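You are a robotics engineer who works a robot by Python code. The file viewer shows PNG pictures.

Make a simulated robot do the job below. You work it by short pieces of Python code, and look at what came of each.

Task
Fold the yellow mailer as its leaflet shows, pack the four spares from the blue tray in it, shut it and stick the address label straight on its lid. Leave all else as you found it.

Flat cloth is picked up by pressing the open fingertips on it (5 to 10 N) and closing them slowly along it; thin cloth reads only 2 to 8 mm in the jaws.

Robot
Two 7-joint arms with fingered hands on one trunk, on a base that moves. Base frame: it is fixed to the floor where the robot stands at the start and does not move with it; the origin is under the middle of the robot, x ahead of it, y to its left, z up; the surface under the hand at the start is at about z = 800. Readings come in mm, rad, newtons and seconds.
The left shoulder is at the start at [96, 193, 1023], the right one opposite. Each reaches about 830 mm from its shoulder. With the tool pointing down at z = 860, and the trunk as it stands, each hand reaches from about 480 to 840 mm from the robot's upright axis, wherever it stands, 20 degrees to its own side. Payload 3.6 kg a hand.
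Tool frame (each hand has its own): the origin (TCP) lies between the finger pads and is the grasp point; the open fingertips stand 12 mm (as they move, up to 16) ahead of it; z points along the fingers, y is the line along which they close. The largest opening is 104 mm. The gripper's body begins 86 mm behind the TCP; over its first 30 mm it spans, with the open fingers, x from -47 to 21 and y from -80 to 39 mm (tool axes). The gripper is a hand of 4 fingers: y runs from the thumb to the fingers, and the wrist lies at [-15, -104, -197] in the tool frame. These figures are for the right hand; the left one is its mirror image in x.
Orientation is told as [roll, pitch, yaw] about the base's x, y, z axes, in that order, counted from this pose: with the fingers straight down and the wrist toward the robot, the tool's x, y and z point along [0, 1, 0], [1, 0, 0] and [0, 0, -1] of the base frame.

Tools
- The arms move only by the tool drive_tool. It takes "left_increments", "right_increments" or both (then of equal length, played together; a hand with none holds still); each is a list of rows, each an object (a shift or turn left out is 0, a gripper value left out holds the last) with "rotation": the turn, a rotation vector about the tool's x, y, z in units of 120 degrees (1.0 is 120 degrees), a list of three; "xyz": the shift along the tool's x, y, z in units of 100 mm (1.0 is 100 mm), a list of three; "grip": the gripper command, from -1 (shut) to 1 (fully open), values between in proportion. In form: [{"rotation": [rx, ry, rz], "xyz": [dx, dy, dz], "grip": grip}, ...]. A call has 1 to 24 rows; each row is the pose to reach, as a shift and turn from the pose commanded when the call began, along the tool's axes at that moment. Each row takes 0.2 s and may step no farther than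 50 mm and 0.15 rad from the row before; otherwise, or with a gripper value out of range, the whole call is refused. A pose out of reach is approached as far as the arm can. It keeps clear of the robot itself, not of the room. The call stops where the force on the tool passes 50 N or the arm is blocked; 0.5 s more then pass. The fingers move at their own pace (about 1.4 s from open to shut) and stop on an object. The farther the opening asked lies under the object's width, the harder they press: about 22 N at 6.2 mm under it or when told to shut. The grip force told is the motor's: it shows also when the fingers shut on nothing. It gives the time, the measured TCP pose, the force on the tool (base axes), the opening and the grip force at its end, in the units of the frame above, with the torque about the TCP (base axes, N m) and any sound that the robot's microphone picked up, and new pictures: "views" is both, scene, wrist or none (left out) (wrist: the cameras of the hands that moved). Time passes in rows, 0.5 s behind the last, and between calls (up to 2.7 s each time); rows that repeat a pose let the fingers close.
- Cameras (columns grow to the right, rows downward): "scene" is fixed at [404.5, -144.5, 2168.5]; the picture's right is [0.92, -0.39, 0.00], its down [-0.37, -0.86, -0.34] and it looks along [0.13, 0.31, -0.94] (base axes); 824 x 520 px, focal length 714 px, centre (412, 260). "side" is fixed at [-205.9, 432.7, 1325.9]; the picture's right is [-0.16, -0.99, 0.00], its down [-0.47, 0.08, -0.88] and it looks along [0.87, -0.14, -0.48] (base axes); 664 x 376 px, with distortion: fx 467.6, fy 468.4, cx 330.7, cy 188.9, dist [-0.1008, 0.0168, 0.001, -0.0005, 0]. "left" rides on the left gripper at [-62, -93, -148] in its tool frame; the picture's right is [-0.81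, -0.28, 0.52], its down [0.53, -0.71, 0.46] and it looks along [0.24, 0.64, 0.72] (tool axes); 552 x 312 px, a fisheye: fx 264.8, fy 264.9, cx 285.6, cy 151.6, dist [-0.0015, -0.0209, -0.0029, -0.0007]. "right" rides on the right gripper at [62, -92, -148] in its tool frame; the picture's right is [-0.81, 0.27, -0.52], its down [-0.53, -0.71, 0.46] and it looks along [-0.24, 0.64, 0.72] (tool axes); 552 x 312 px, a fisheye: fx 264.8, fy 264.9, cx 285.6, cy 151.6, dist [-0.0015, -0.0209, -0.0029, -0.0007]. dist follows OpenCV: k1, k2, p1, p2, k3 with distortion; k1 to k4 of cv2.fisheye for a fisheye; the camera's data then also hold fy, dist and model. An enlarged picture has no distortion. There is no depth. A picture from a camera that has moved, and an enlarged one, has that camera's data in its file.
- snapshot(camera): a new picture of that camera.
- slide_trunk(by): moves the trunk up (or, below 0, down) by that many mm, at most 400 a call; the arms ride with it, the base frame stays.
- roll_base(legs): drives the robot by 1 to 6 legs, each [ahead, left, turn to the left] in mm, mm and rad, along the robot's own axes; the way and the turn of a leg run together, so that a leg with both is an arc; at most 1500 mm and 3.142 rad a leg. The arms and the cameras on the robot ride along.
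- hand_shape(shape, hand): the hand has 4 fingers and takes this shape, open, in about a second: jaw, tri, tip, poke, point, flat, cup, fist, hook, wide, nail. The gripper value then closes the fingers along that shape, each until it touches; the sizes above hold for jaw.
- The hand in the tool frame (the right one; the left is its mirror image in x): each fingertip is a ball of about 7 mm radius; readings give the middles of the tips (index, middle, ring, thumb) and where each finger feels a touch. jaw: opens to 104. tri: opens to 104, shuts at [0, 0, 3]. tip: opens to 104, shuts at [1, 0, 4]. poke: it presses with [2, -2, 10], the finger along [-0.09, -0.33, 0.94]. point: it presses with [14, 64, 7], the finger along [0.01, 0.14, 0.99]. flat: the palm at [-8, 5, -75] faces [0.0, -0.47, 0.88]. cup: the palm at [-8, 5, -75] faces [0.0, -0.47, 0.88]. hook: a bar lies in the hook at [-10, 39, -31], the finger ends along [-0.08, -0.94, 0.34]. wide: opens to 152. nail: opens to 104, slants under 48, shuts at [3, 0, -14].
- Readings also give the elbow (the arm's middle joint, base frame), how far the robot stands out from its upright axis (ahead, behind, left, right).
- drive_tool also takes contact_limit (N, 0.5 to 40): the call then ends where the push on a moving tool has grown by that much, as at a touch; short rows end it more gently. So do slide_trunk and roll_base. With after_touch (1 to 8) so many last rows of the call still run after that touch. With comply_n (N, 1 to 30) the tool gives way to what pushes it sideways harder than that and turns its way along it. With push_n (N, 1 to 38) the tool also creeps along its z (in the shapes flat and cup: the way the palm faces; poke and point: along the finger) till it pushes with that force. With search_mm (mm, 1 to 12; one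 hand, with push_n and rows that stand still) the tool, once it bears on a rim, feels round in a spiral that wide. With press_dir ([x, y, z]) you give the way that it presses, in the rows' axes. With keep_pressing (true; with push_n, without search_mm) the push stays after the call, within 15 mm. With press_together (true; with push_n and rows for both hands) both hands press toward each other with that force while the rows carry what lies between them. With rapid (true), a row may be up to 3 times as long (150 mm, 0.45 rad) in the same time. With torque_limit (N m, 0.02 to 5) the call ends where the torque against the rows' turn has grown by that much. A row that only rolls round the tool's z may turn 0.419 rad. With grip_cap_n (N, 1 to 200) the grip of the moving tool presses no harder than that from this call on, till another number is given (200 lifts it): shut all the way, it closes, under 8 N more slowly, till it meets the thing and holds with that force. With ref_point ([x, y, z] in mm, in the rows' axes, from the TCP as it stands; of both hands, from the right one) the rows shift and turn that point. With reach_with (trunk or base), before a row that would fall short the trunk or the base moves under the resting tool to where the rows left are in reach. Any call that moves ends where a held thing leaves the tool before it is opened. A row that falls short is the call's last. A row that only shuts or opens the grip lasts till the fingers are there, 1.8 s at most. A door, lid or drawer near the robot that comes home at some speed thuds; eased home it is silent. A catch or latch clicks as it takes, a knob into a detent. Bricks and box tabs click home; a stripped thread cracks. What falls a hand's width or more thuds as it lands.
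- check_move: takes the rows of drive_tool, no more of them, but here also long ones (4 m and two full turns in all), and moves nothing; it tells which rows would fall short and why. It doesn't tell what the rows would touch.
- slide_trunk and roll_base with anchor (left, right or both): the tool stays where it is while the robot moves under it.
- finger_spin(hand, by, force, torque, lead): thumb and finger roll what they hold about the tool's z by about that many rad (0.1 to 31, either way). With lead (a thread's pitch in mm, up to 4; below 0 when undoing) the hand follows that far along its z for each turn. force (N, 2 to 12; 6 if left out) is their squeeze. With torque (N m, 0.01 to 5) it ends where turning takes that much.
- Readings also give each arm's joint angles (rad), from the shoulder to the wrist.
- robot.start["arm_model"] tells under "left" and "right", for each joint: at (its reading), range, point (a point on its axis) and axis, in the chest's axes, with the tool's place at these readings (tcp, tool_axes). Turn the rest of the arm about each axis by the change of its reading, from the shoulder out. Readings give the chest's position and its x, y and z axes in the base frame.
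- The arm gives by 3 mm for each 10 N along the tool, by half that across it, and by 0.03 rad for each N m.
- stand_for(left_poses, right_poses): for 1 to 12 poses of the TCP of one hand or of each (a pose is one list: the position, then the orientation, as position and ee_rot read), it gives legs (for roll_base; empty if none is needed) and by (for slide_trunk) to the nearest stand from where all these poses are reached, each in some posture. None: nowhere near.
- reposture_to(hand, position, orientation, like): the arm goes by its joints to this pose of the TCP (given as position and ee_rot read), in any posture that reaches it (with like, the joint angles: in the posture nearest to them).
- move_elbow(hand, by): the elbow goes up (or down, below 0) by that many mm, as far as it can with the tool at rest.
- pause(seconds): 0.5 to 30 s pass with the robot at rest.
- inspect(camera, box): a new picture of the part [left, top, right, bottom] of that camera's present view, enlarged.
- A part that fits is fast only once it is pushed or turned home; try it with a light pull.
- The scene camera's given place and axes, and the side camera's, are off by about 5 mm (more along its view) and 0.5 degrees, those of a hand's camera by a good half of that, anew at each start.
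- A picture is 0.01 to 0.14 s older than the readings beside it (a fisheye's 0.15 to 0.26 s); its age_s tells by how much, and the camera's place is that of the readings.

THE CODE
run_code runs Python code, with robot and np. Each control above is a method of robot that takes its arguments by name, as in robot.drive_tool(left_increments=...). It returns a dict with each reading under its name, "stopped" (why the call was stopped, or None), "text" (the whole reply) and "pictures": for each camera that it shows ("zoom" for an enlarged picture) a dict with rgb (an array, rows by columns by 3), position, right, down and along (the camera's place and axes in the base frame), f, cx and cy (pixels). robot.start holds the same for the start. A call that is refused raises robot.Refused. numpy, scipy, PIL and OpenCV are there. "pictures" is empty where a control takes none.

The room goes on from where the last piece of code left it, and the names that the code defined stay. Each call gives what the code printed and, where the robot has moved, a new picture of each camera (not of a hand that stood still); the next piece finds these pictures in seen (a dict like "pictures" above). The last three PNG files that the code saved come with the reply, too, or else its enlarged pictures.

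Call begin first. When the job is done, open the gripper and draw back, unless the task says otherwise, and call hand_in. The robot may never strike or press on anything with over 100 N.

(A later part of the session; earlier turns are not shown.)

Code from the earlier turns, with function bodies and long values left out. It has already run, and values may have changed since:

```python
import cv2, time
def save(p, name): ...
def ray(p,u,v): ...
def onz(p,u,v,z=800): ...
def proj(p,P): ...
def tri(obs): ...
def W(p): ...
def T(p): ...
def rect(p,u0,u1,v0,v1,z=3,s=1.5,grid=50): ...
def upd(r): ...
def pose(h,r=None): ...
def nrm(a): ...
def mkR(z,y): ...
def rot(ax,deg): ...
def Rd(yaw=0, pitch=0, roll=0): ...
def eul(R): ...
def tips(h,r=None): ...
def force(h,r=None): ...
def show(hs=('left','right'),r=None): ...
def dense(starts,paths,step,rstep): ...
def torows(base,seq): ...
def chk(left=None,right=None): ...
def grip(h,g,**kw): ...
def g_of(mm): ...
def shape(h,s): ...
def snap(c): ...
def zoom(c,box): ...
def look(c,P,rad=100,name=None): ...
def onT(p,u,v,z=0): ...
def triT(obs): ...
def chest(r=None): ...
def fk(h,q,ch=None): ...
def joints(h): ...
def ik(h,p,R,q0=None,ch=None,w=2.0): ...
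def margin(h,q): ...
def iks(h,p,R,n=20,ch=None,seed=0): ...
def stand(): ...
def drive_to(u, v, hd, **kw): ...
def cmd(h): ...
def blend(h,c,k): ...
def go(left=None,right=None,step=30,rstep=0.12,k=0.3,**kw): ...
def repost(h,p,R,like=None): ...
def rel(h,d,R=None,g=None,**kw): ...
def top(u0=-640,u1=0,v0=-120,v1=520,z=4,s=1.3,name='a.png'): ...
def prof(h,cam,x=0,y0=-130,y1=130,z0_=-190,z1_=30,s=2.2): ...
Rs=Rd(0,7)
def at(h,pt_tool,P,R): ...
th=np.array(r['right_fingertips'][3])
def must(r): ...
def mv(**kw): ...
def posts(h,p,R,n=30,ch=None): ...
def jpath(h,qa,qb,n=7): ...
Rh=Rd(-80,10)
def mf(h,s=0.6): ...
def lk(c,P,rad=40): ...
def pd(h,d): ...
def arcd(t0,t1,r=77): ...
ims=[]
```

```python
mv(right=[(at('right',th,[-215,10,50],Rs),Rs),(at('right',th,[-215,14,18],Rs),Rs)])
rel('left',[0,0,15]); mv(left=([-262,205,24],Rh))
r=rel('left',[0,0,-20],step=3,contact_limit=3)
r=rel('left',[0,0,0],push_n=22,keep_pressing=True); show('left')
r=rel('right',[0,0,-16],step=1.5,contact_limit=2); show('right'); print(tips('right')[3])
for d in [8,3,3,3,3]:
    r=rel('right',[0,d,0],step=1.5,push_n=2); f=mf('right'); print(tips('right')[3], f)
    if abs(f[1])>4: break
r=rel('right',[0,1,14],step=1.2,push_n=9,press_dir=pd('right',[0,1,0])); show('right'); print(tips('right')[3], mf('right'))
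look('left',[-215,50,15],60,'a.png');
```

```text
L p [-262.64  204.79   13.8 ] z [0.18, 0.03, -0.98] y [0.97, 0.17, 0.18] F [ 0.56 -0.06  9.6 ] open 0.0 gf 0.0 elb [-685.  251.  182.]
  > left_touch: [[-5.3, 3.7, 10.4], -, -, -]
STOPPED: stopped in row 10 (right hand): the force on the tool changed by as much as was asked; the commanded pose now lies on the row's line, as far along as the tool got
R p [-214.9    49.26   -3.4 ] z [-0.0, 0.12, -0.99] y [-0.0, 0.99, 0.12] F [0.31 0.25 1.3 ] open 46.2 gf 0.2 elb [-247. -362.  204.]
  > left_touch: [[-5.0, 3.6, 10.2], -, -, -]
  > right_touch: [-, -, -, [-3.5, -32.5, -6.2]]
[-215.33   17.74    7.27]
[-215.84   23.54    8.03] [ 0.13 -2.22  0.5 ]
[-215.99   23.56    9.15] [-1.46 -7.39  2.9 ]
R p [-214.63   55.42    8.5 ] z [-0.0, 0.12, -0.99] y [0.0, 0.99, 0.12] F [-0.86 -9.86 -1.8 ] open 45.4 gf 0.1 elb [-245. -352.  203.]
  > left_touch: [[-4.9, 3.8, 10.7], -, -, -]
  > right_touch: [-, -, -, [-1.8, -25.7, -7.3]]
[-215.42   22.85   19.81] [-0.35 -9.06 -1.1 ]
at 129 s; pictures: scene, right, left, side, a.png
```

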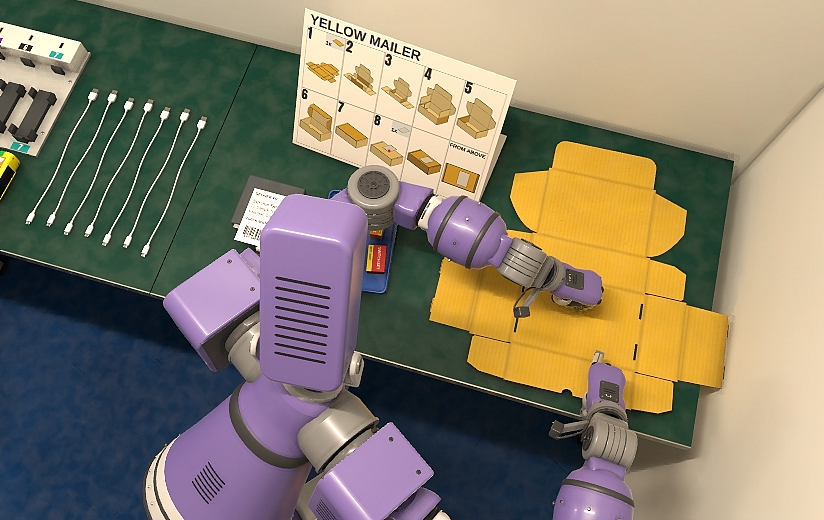

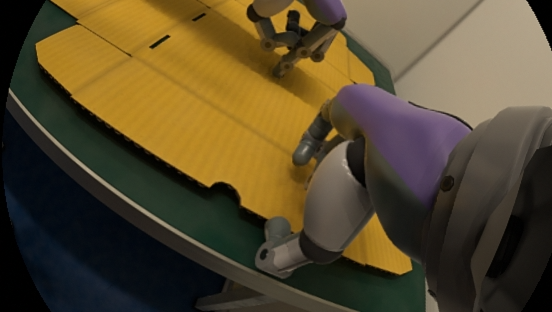

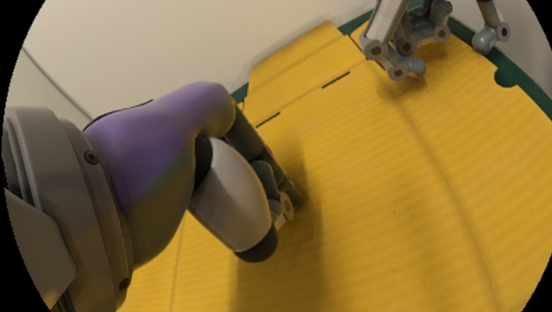

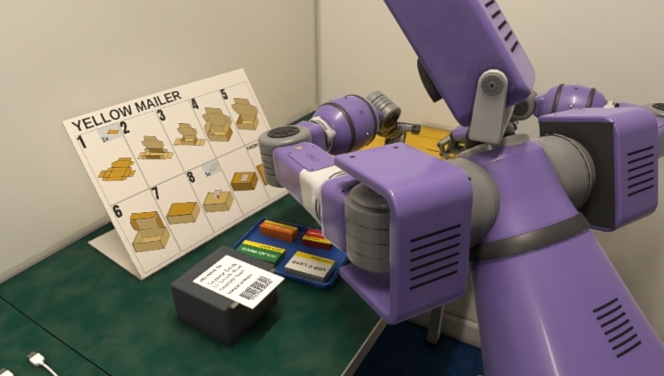

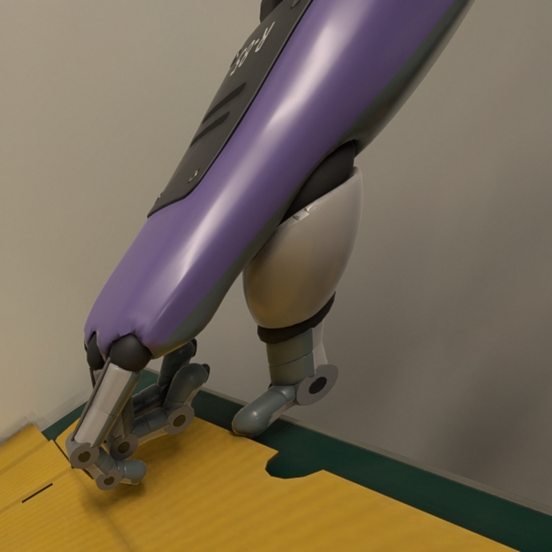

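```python
ims=[]
for t0,t1 in [(9,17),(17,26),(26,36)]:
    p,R=cmd('right')
    r=go(right=[(p+arcd(t0,t),R) for t in np.linspace(t0,t1,7)[1:]],push_n=9,press_dir=pd('right',[0,1,0])); show('right'); f=mf('right'); print(tips('right')[3], f, force('left'))
    ims.append(cv2.resize(lk('left',[-215,60,25],60),(400,400)))
    if abs(f[1])<1: break
save(np.hstack(ims),'a.png')
```

```text
R p [-213.29   62.32   20.2 ] z [0.0, 0.12, -0.99] y [-0.0, 0.99, 0.12] F [-1.23 -0.23  1.4 ] open 45.7 gf 0.0 elb [-242. -349.  201.]
  > left_touch: [[-5.5, 4.3, 11.8], -, -, -]
[-213.9    29.26   31.38] [-0.23 -0.19 -0.8 ] [ 1.79  0.17 22.  ]
at 132 s; pictures: scene, right, side, a.png
```

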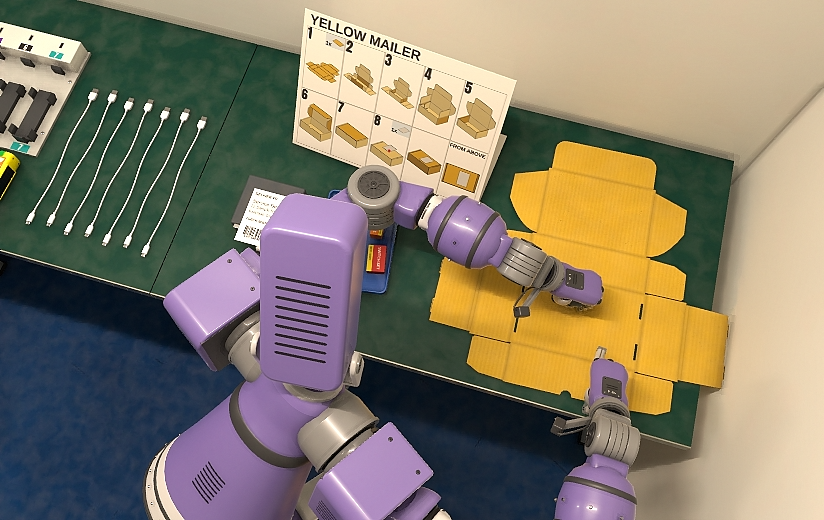

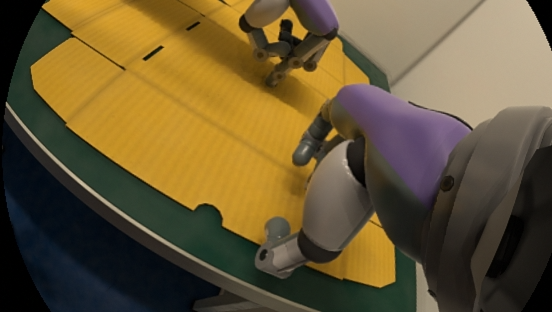

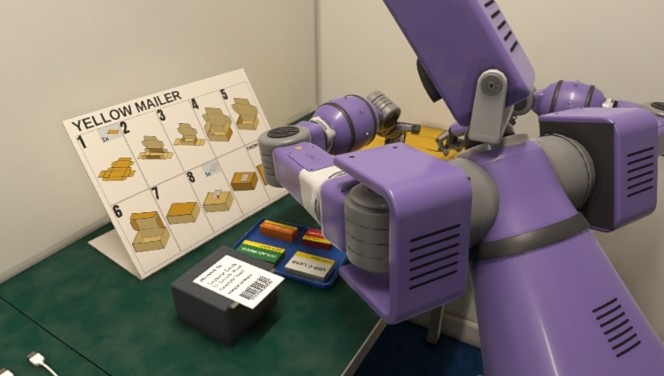

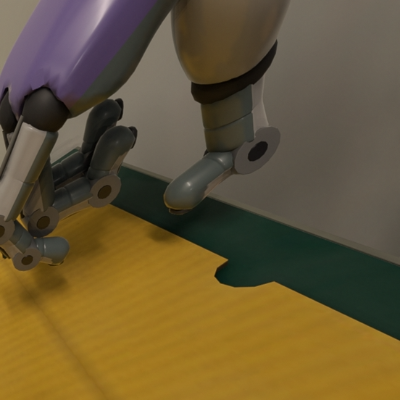

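```python
mv(right=([-200,40,110],Rs))
r=rel('left',[-10,-14,0],step=2,push_n=20); show('left'); print(mf('left'))
top();
```

```text
L p [-270.77  196.87   12.4 ] z [0.19, 0.04, -0.98] y [0.97, 0.17, 0.19] F [ 4.84  7.04 20.  ] open 0.0 gf 0.2 elb [-694.  251.  179.]
  > left_touch: [[-3.5, 9.6, 11.2], -, -, -]
[ 5.14  6.51 19.8 ]
at 136 s; pictures: scene, right, left, side, a.png
```

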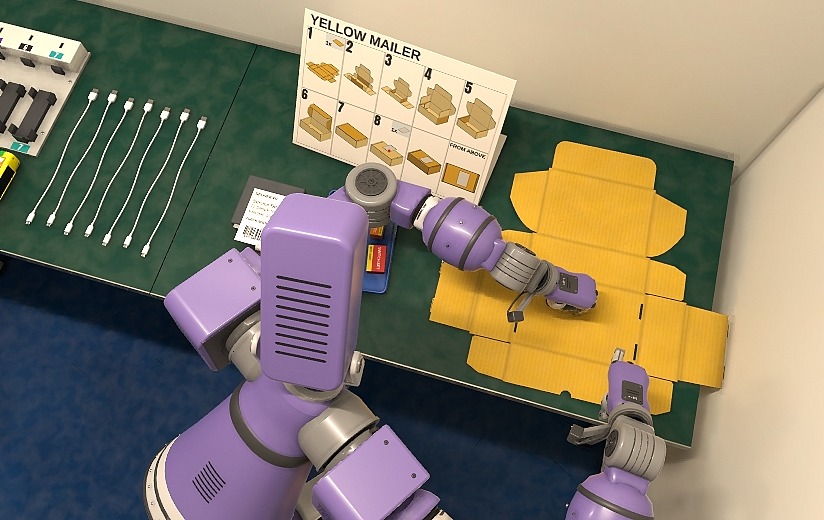

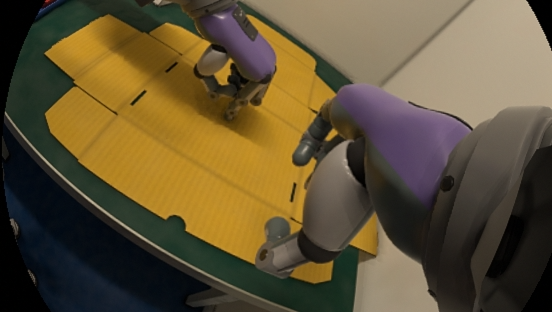

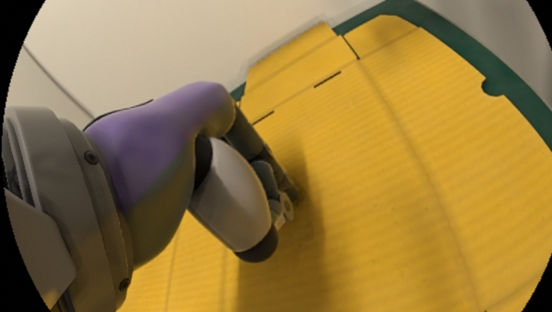

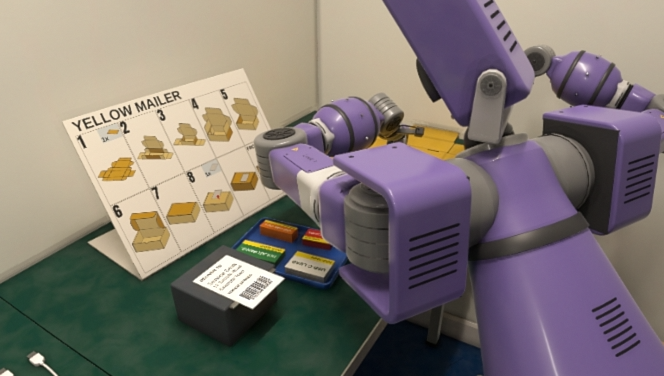

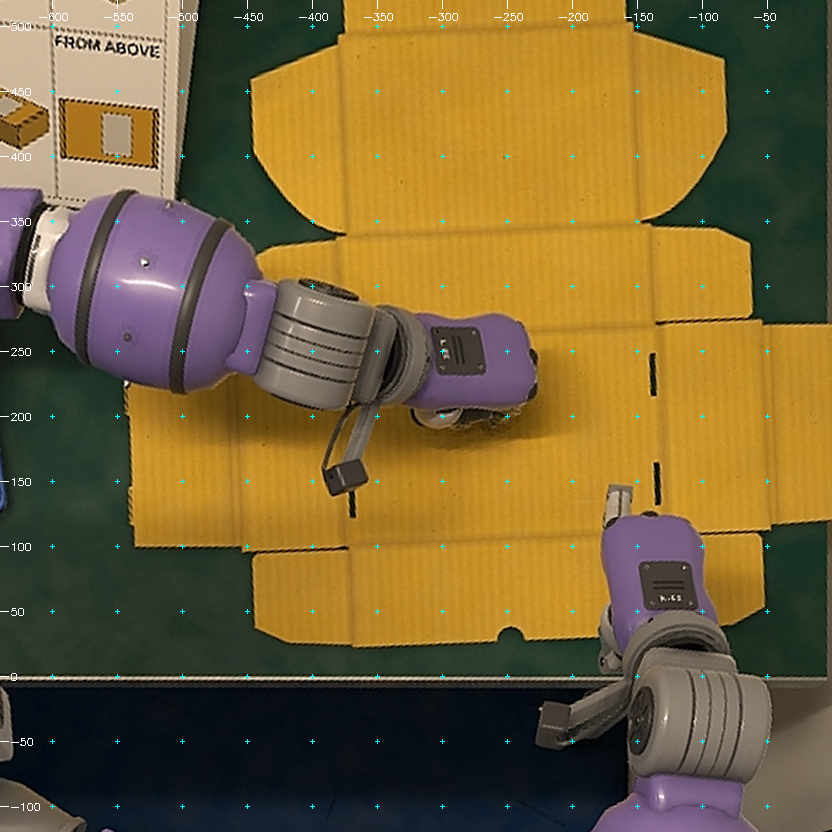

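```python
for i in range(2):
    r=rel('left',[-8,-12,0],step=2,push_n=20); show('left')
top();
```

```text
L p [-279.32  182.67   12.1 ] z [0.19, 0.04, -0.98] y [0.97, 0.17, 0.19] F [ 4.65  7.27 21.7 ] open 0.0 gf 0.2 elb [-695.  254.  175.]
  > left_touch: [[-4.2, 7.2, 10.6], -, -, -]
L p [-287.76  171.66   11.4 ] z [0.18, 0.04, -0.98] y [0.97, 0.17, 0.19] F [ 4.3   7.38 19.  ] open 0.0 gf 0.0 elb [-699.  257.  173.]
  > left_touch: [[-3.9, 9.1, 11.3], -, -, -]
at 141 s; pictures: scene, left, side, a.png
```

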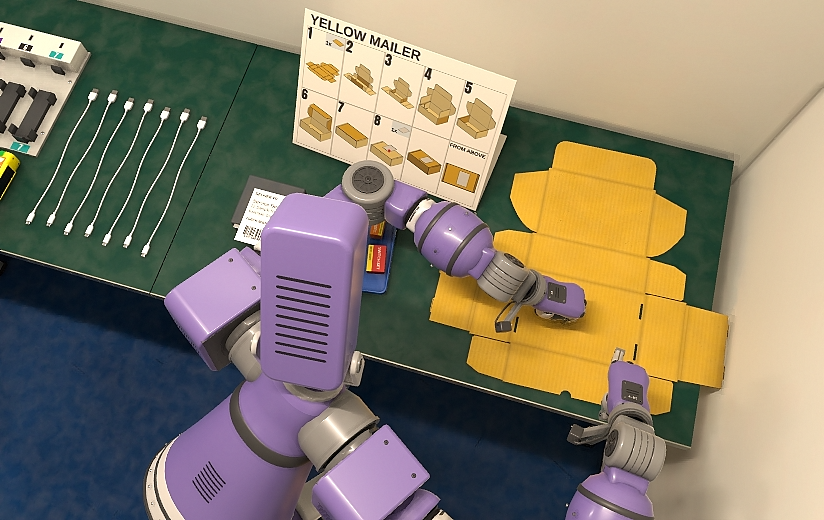

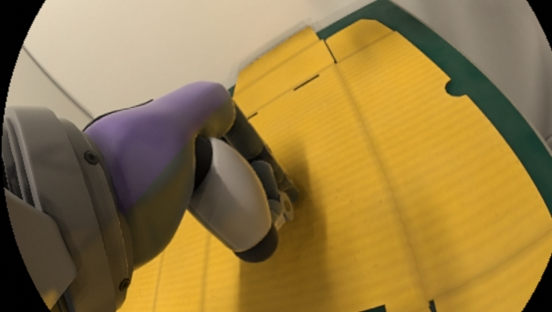

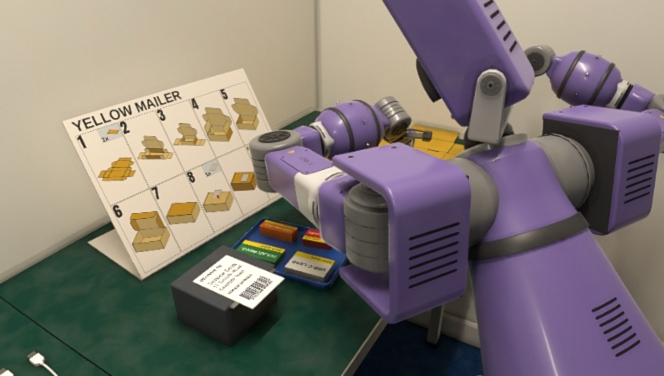

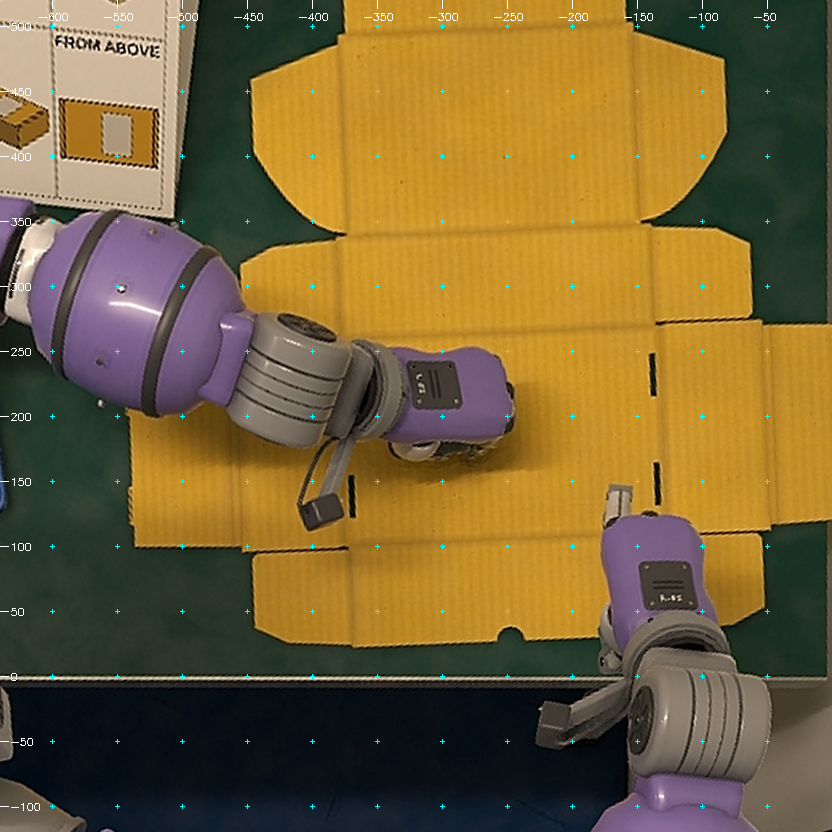

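```python
mv(left=(cmd('left')[0]+[0,0,50],Rh))
r=shape('left','flat'); ft=np.array(r['left_fingertips']); print(ft)
Rf=Rd(-80,10)
mv(left=(at('left',ft[1],[-250,225,25],Rf),Rf)); show('left'); print(tips('left'))
r=rel('left',[0,0,-20],step=3,contact_limit=3); show('left')
r=rel('left',[0,0,0],push_n=10,press_dir=pd('left',[0,0,-1]))
for i in range(2):
    r=rel('left',[-8,-12,0],step=2,push_n=10,press_dir=pd('left',[0,0,-1])); show('left')
top();
```

```text
[[ -9.7  92.3 -20.6]
 [ 11.   98.6 -12.9]
 [ 31.7  93.  -18.8]
 [-44.7  53.7 -45.8]]
L p [-345.6   194.17  -13.9 ] z [0.15, 0.03, -0.99] y [0.97, 0.17, 0.16] F [ 0.55 -0.2   0.2 ] open 0.0 gf 0.0 elb [-752.  279.  159.]
[[-252.99  198.42   26.85]
 [-247.11  222.84   21.  ]
 [-259.19  242.83   24.87]
 [-290.23  162.13   41.81]]
L p [-341.7   196.19  -29.9 ] z [0.16, 0.03, -0.99] y [0.97, 0.17, 0.16] F [-1.98 -0.58  2.9 ] open 96.2 gf 0.2 elb [-753.  277.  149.]
  > left_touch: [-, [11.3, 106.8, -16.4], -, -]
L p [-348.63  185.38  -34.3 ] z [0.19, 0.03, -0.98] y [0.97, 0.18, 0.19] F [ 1.84  3.44 10.7 ] open 96.2 gf 0.2 elb [-761.  276.  140.]
  > left_touch: [[-11.3, 94.6, -18.9], [11.2, 106.8, -17.1], [32.9, 97.2, -18.8], -]
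L p [-357.65  173.5   -31.8 ] z [0.19, 0.03, -0.98] y [0.96, 0.18, 0.19] F [2.37 3.74 9.9 ] open 96.2 gf 0.1 elb [-765.  274.  137.]
  > left_touch: [-, [11.0, 104.9, -15.3], -, -]
at 150 s; pictures: scene, left, side, a.png
```

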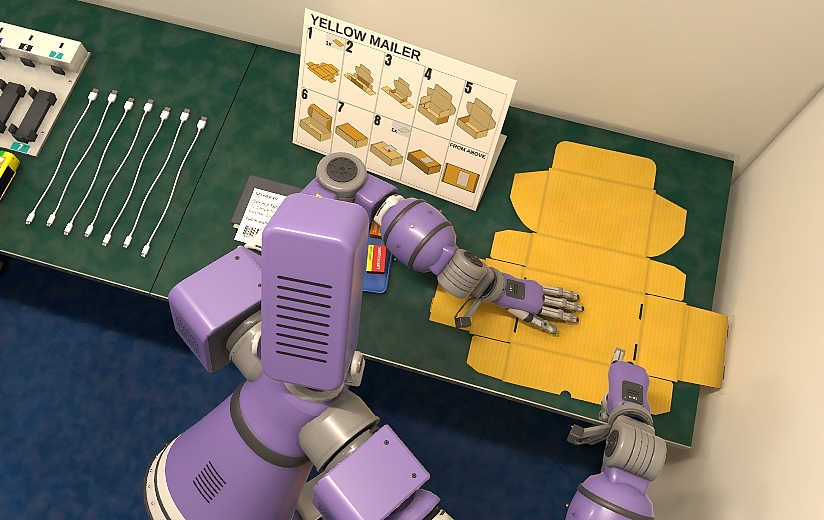

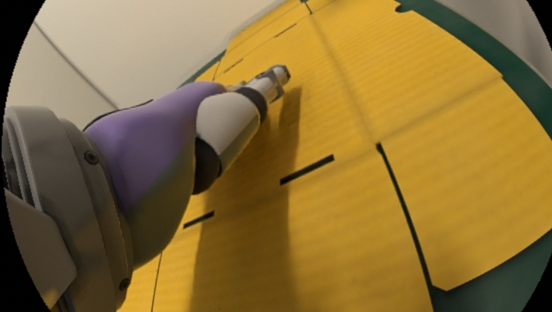

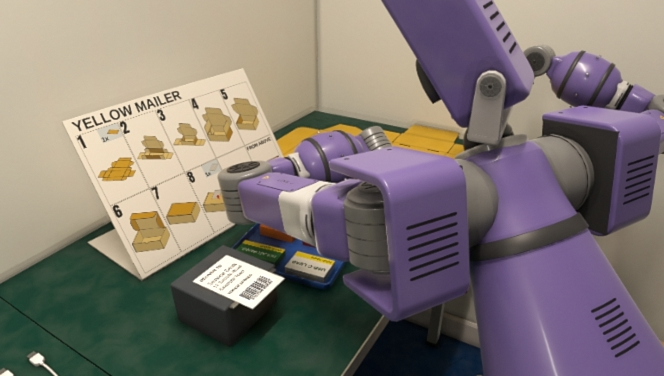

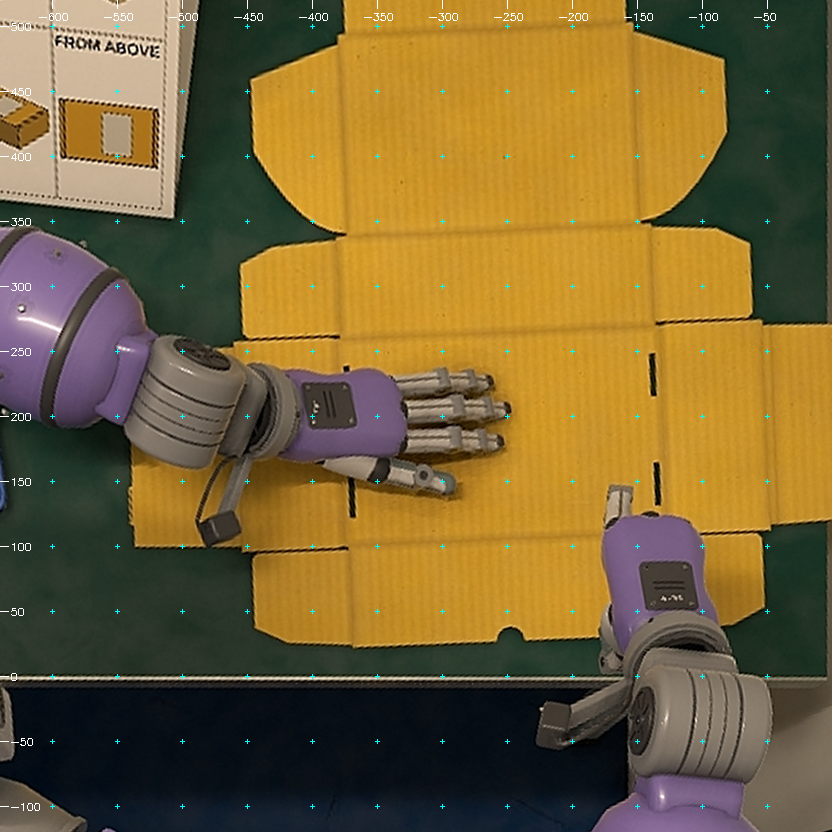

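```python
mv(left=(cmd('left')[0]+[0,0,80],Rf))
mv(left=([-440,230,90],Rd(-70,10)))
r=shape('left','poke'); r=shape('right','poke')
tl=np.array(r['left_fingertips'][0]); tr=np.array(r['right_fingertips'][0]); print(tl,tr)
RL=Rd(-70,10); RR=Rd(-30,14)
print(chk(left=(at('left',tl,[-466,272,30],RL),RL),right=(at('right',tr,[-52,286,30],RR),RR)))
mv(left=(at('left',tl,[-468,274,30],RL),RL),right=(at('right',tr,[-50,288,30],RR),RR)); show(); print(joints('left'),joints('right'))
save(np.hstack([lk('left',[-462,268,4],50),lk('right',[-56,281,4],50)]),'a.png')
```

```text
[-2.  -1.5  3. ] [1.1 5.9 4.7]
every row is in reach
left fingertips at the last pose, as now bent (base frame): [[742.0, 272.0, 827.0], [735.0, 286.0, 876.0], [736.0, 302.0, 883.0], [732.0, 271.0, 870.0]]
right fingertips at the last pose, as now bent (base frame): [[1073.0, 18.0, 829.0], [1058.0, 2.0, 873.0], [1058.0, -15.0, 880.0], [1055.0, 22.0, 871.0]]
L p [-467.75  275.59   30.7 ] z [0.14, 0.05, -0.99] y [0.93, 0.33, 0.15] F [-0.03 -0.28  0.2 ] open 0.2 gf 0.1 elb [-883.  294.  177.]
R p [-51.5 283.7  32.7] z [0.12, 0.2, -0.97] y [0.49, 0.84, 0.23] F [-0.31 -0.25  0.2 ] open 0.2 gf 0.1 elb [-242. -111.  179.]
[ 2.08  0.76 -1.4   2.04  1.01 -1.04  0.73] [ 2.06  0.69 -1.24  0.94  1.17 -0.81  0.21]
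at 158 s; pictures: scene, right, left, side, a.png
```

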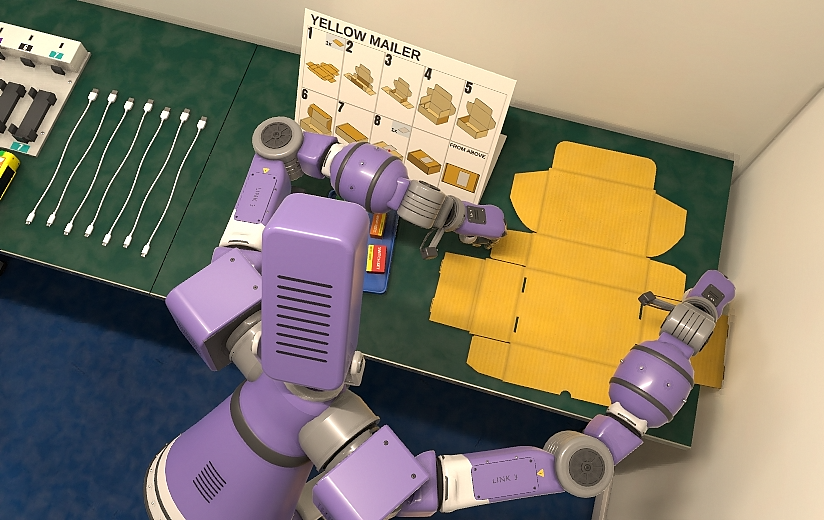

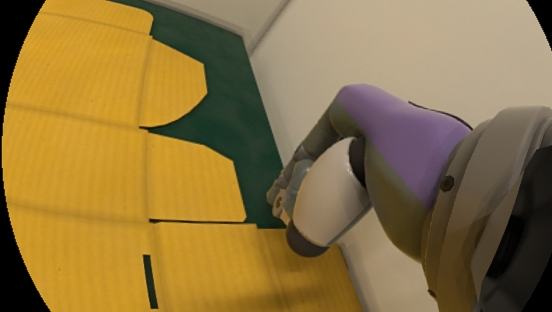

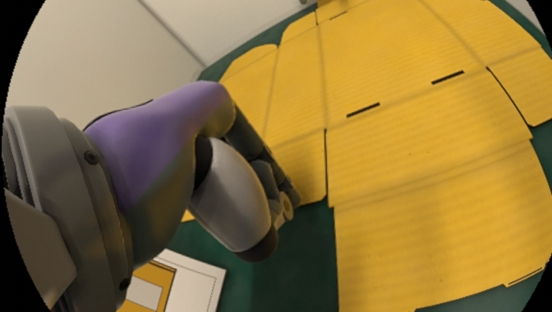

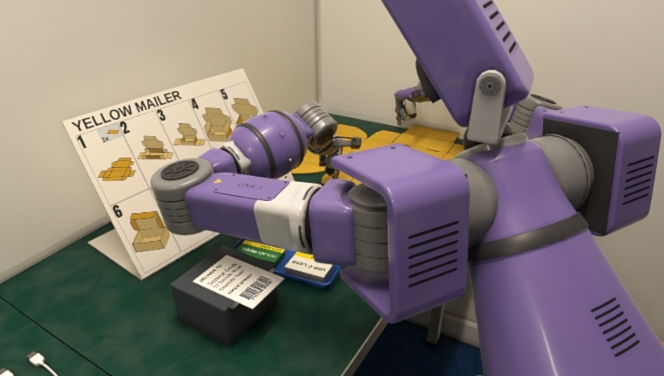

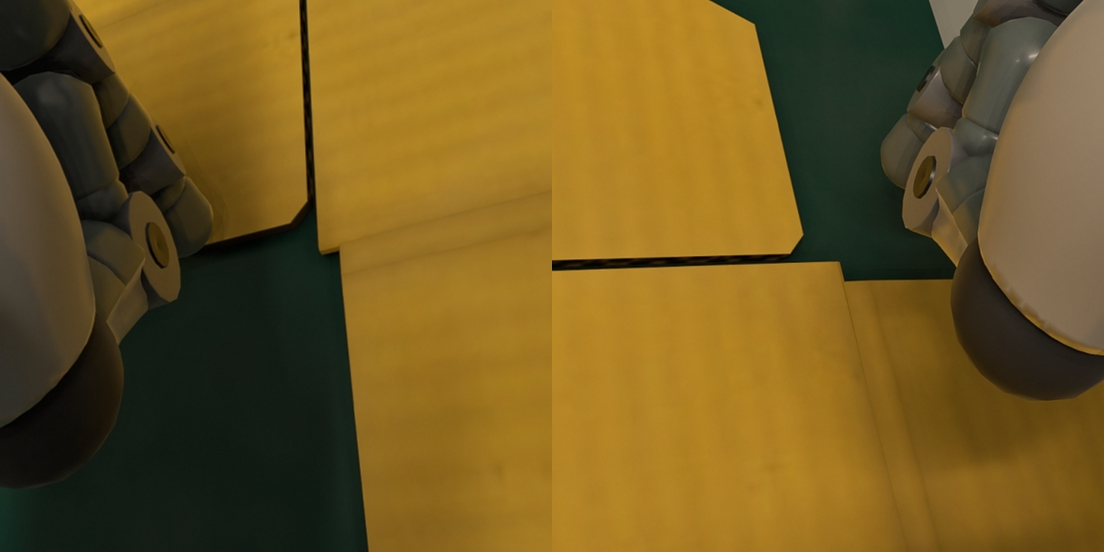

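```python
for h in ('left','right'):
    rel(h,[0,0,-14]); r=rel(h,[0,0,-16],step=2,contact_limit=2); show(h); print(tips(h)[0])
def rel2(dl,dr,**kw):
    (pl_,Rl_),(pr_,Rr2)=cmd('left'),cmd('right')
    return go(left=(pl_+dl,Rl_),right=(pr_+dr,Rr2),**kw)
r=rel2([2,-11,0],[-6,-14,0],step=2,push_n=2.5); show()
r=rel2([-20,-30,0],[-20,-36,0],step=3,push_n=2.5); show()
top();
```

```text
STOPPED: stopped in row 5 (left hand): the force on the tool changed by as much as was asked; the commanded pose now lies on the row's line, as far along as the tool got
L p [-467.56  276.78   10.1 ] z [0.14, 0.05, -0.99] y [0.93, 0.33, 0.15] F [-0.87  1.23  1.3 ] open 0.2 gf 0.0 elb [-886.  292.  170.]
  > left_touch: [[-4.8, 2.9, 11.0], -, -, -]
[-466.66  274.55    7.48]
STOPPED: stopped in row 7 (right hand): the force on the tool changed by as much as was asked; the commanded pose now lies on the row's line, as far along as the tool got
R p [-51.9  283.88   9.7 ] z [0.12, 0.2, -0.97] y [0.49, 0.84, 0.23] F [ 0.55 -0.2   0.5 ] open 0.2 gf 0.1 elb [-245. -112.  165.]
  > right_touch: [[5.2, 4.2, 10.9], -, -, -]
[-52.62 285.61   6.68]
L p [-465.79  264.8     9.5 ] z [0.15, 0.05, -0.99] y [0.93, 0.33, 0.15] F [-0.52  1.9   2.5 ] open 0.2 gf 0.0 elb [-876.  291.  167.]
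R p [-58.64 269.36   9.5 ] z [0.12, 0.21, -0.97] y [0.48, 0.84, 0.24] F [1.58 1.55 1.9 ] open 0.2 gf 0.0 elb [-236. -133.  161.]
  > left_touch: [[-4.6, 4.7, 9.6], -, -, -]
  > right_touch: [[3.9, 1.1, 9.1], -, -, -]
L p [-486.03  236.3    10.9 ] z [0.14, 0.05, -0.99] y [0.93, 0.33, 0.15] F [-0.12  1.58  3.8 ] open 0.2 gf 0.1 elb [-890.  289.  162.]
R p [-77.15 232.72  12.1 ] z [0.12, 0.2, -0.97] y [0.49, 0.84, 0.24] F [1.87 1.66 3.1 ] open 0.2 gf 0.0 elb [-224. -179.  160.]
  > left_touch: [[-5.5, 2.6, 9.4], -, -, -]
  > right_touch: [[-0.4, 2.9, 9.2], -, -, -]
at 168 s; pictures: scene, right, left, side, a.png
```

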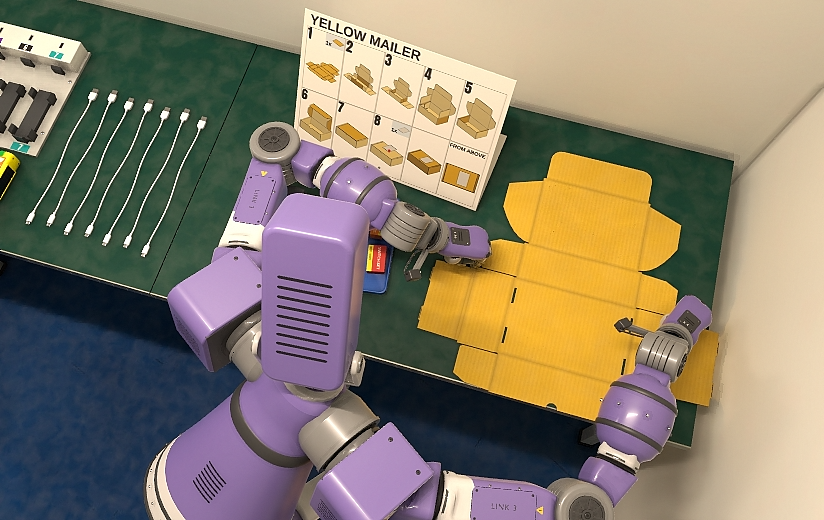

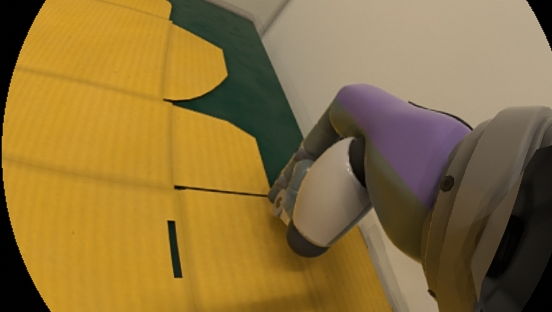

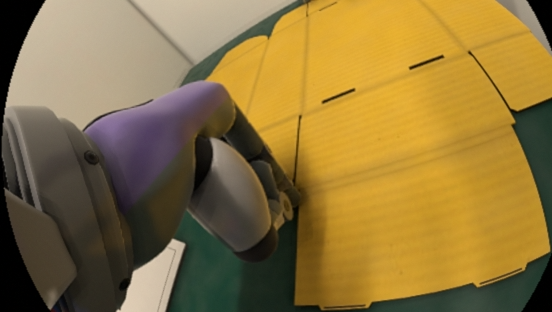

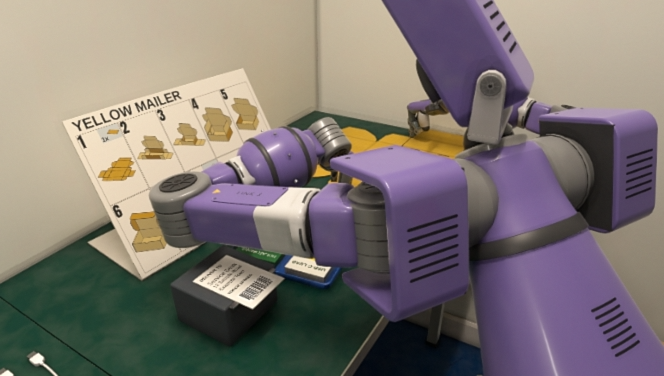

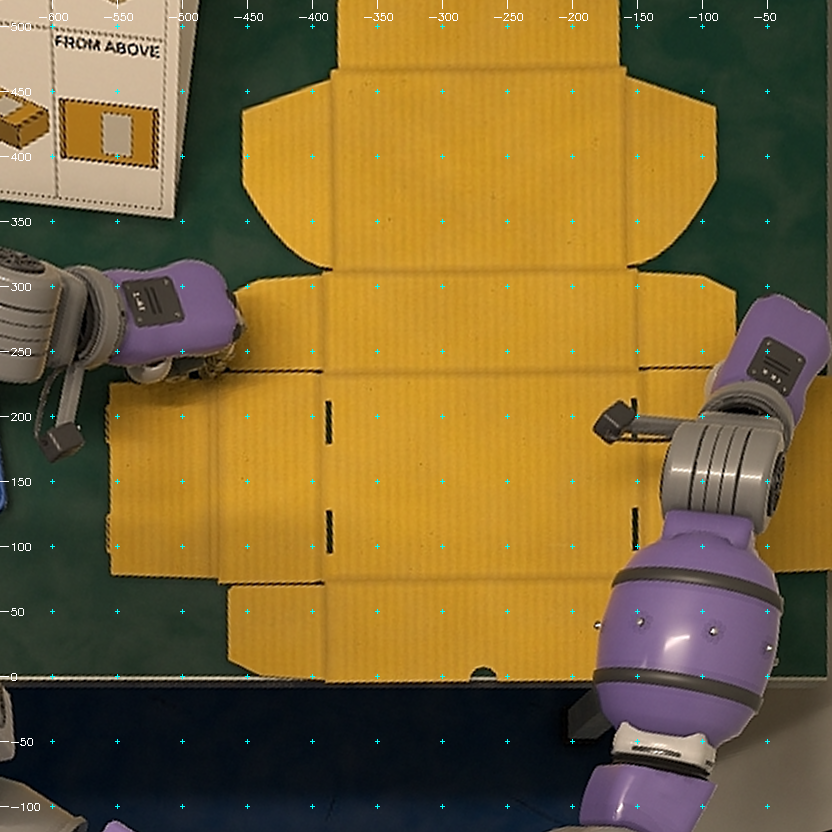

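```python
rel('right',[0,0,8]); rel('right',[16,17,0]); r=rel('right',[0,0,-16],step=2,contact_limit=2); show('right')
r=rel('right',[-7,-7,0],step=2,push_n=4); show('right')
for i in range(3):
    r=rel2([-11,-13,0],[-11,-13,0],step=2,push_n=4); show()
    if pose('right')[0][2]>11.3 or pose('left')[0][2]>11.6: break
top();
```

```text
STOPPED: stopped in row 7 (right hand): the force on the tool changed by as much as was asked; the commanded pose now lies on the row's line, as far along as the tool got
R p [-62.53 249.92  11.2 ] z [0.12, 0.2, -0.97] y [0.49, 0.84, 0.24] F [-0.09 -0.2   0.2 ] open 0.2 gf 0.0 elb [-228. -154.  160.]
  > left_touch: [[-5.1, 5.1, 11.4], -, -, -]
R p [-68.23 244.25   9.2 ] z [0.12, 0.21, -0.97] y [0.49, 0.84, 0.24] F [2.48 0.6  4.5 ] open 0.2 gf 0.0 elb [-228. -165.  159.]
  > left_touch: [[-6.0, 1.4, 9.2], -, -, -]
  > right_touch: [[4.6, 9.0, 11.5], -, -, -]
L p [-496.2   223.61   10.2 ] z [0.15, 0.06, -0.99] y [0.93, 0.33, 0.16] F [1.1  3.09 5.1 ] open 0.2 gf 0.1 elb [-902.  289.  161.]
R p [-81.21 231.21  10.1 ] z [0.12, 0.21, -0.97] y [0.49, 0.84, 0.24] F [3.18 1.17 3.4 ] open 0.2 gf 0.1 elb [-223. -183.  156.]
  > left_touch: [[-4.2, 1.2, 9.8], -, -, -]
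  > right_touch: [[4.2, 2.1, 9.1], -, -, -]
L p [-507.73  209.43   10.6 ] z [0.14, 0.05, -0.99] y [0.93, 0.33, 0.15] F [0.71 1.35 2.6 ] open 0.2 gf 0.2 elb [-905.  289.  159.]
R p [-89.84 217.59  10.1 ] z [0.12, 0.21, -0.97] y [0.49, 0.84, 0.24] F [1.22 2.93 3.1 ] open 0.2 gf 0.1 elb [-224. -200.  159.]
  > left_touch: [[-5.1, 0.8, 10.1], -, -, -]
  > right_touch: [[3.9, 1.1, 9.0], -, -, -]
L p [-519.52  196.98    9.8 ] z [0.15, 0.06, -0.99] y [0.93, 0.33, 0.16] F [-0.74  1.85  6.5 ] open 0.2 gf 0.1 elb [-911.  287.  157.]
R p [-102.44  204.08   10.8 ] z [0.12, 0.21, -0.97] y [0.49, 0.84, 0.24] F [4.04 2.01 4.4 ] open 0.2 gf 0.0 elb [-219. -212.  156.]
  > left_touch: [[-4.6, 5.8, 11.4], -, -, -]
  > right_touch: [[2.2, 2.2, 9.3], -, -, -]
at 180 s; pictures: scene, right, left, side, a.png
```

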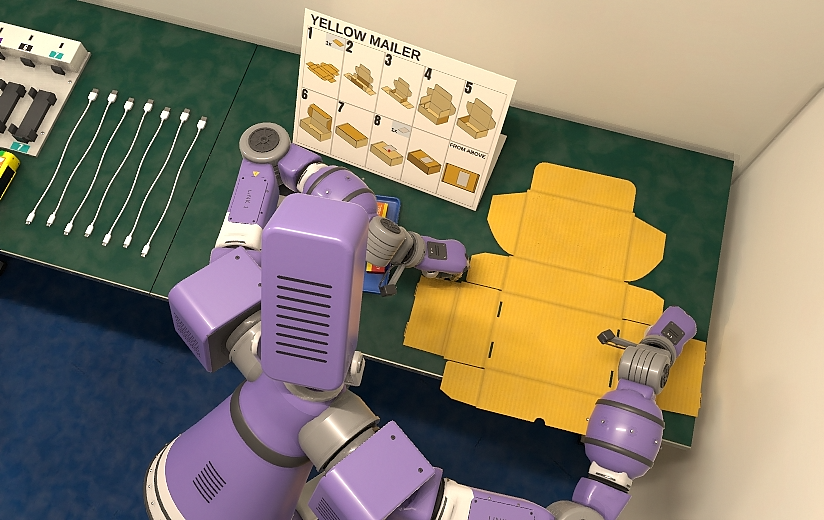

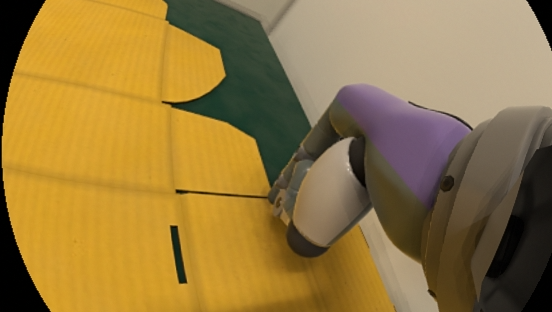

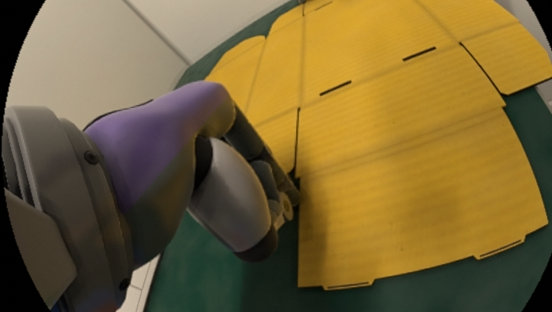

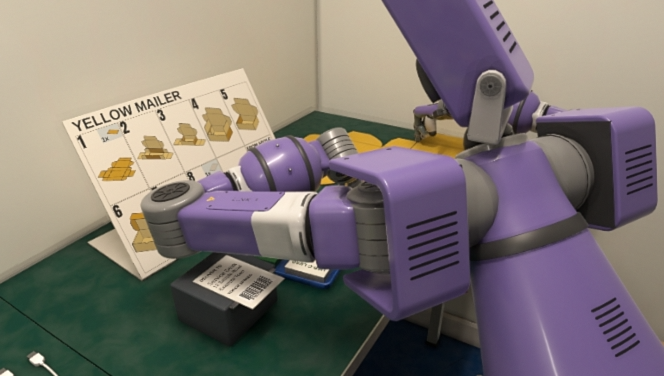

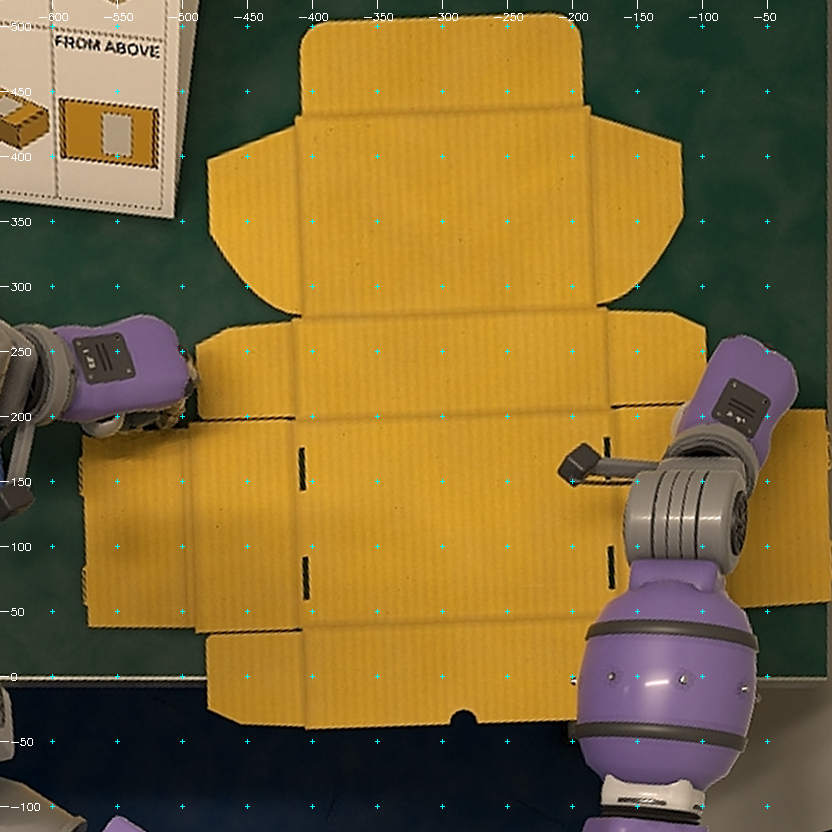

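```python
rel2([0,0,25],[0,0,25])
mv(left=([-640,200,150],Rd(-65,0)),right=[([-150,100,120],Rd(-30,20)),([-200,-90,120],Rd(-20,30))]); show(); print(joints('right'))
zz=top(-600,20,-60,540,s=2.0)
```

```text
L p [-641.31  197.27  149.6 ] z [0.0, -0.0, -1.0] y [0.91, 0.42, 0.0] F [ 0.11 -0.3   0.1 ] open 0.2 gf 0.2 elb [-991.  262.  243.]
R p [-151.51  100.96  118.4 ] z [0.17, 0.29, -0.94] y [0.47, 0.82, 0.34] F [ 0.25  0.33 -0.9 ] open 0.2 gf 0.1 elb [-235. -334.  205.]
[ 1.89  1.41 -1.03  2.06  1.03 -0.97  0.71]
at 182 s; pictures: scene, right, left, side, a.png
```

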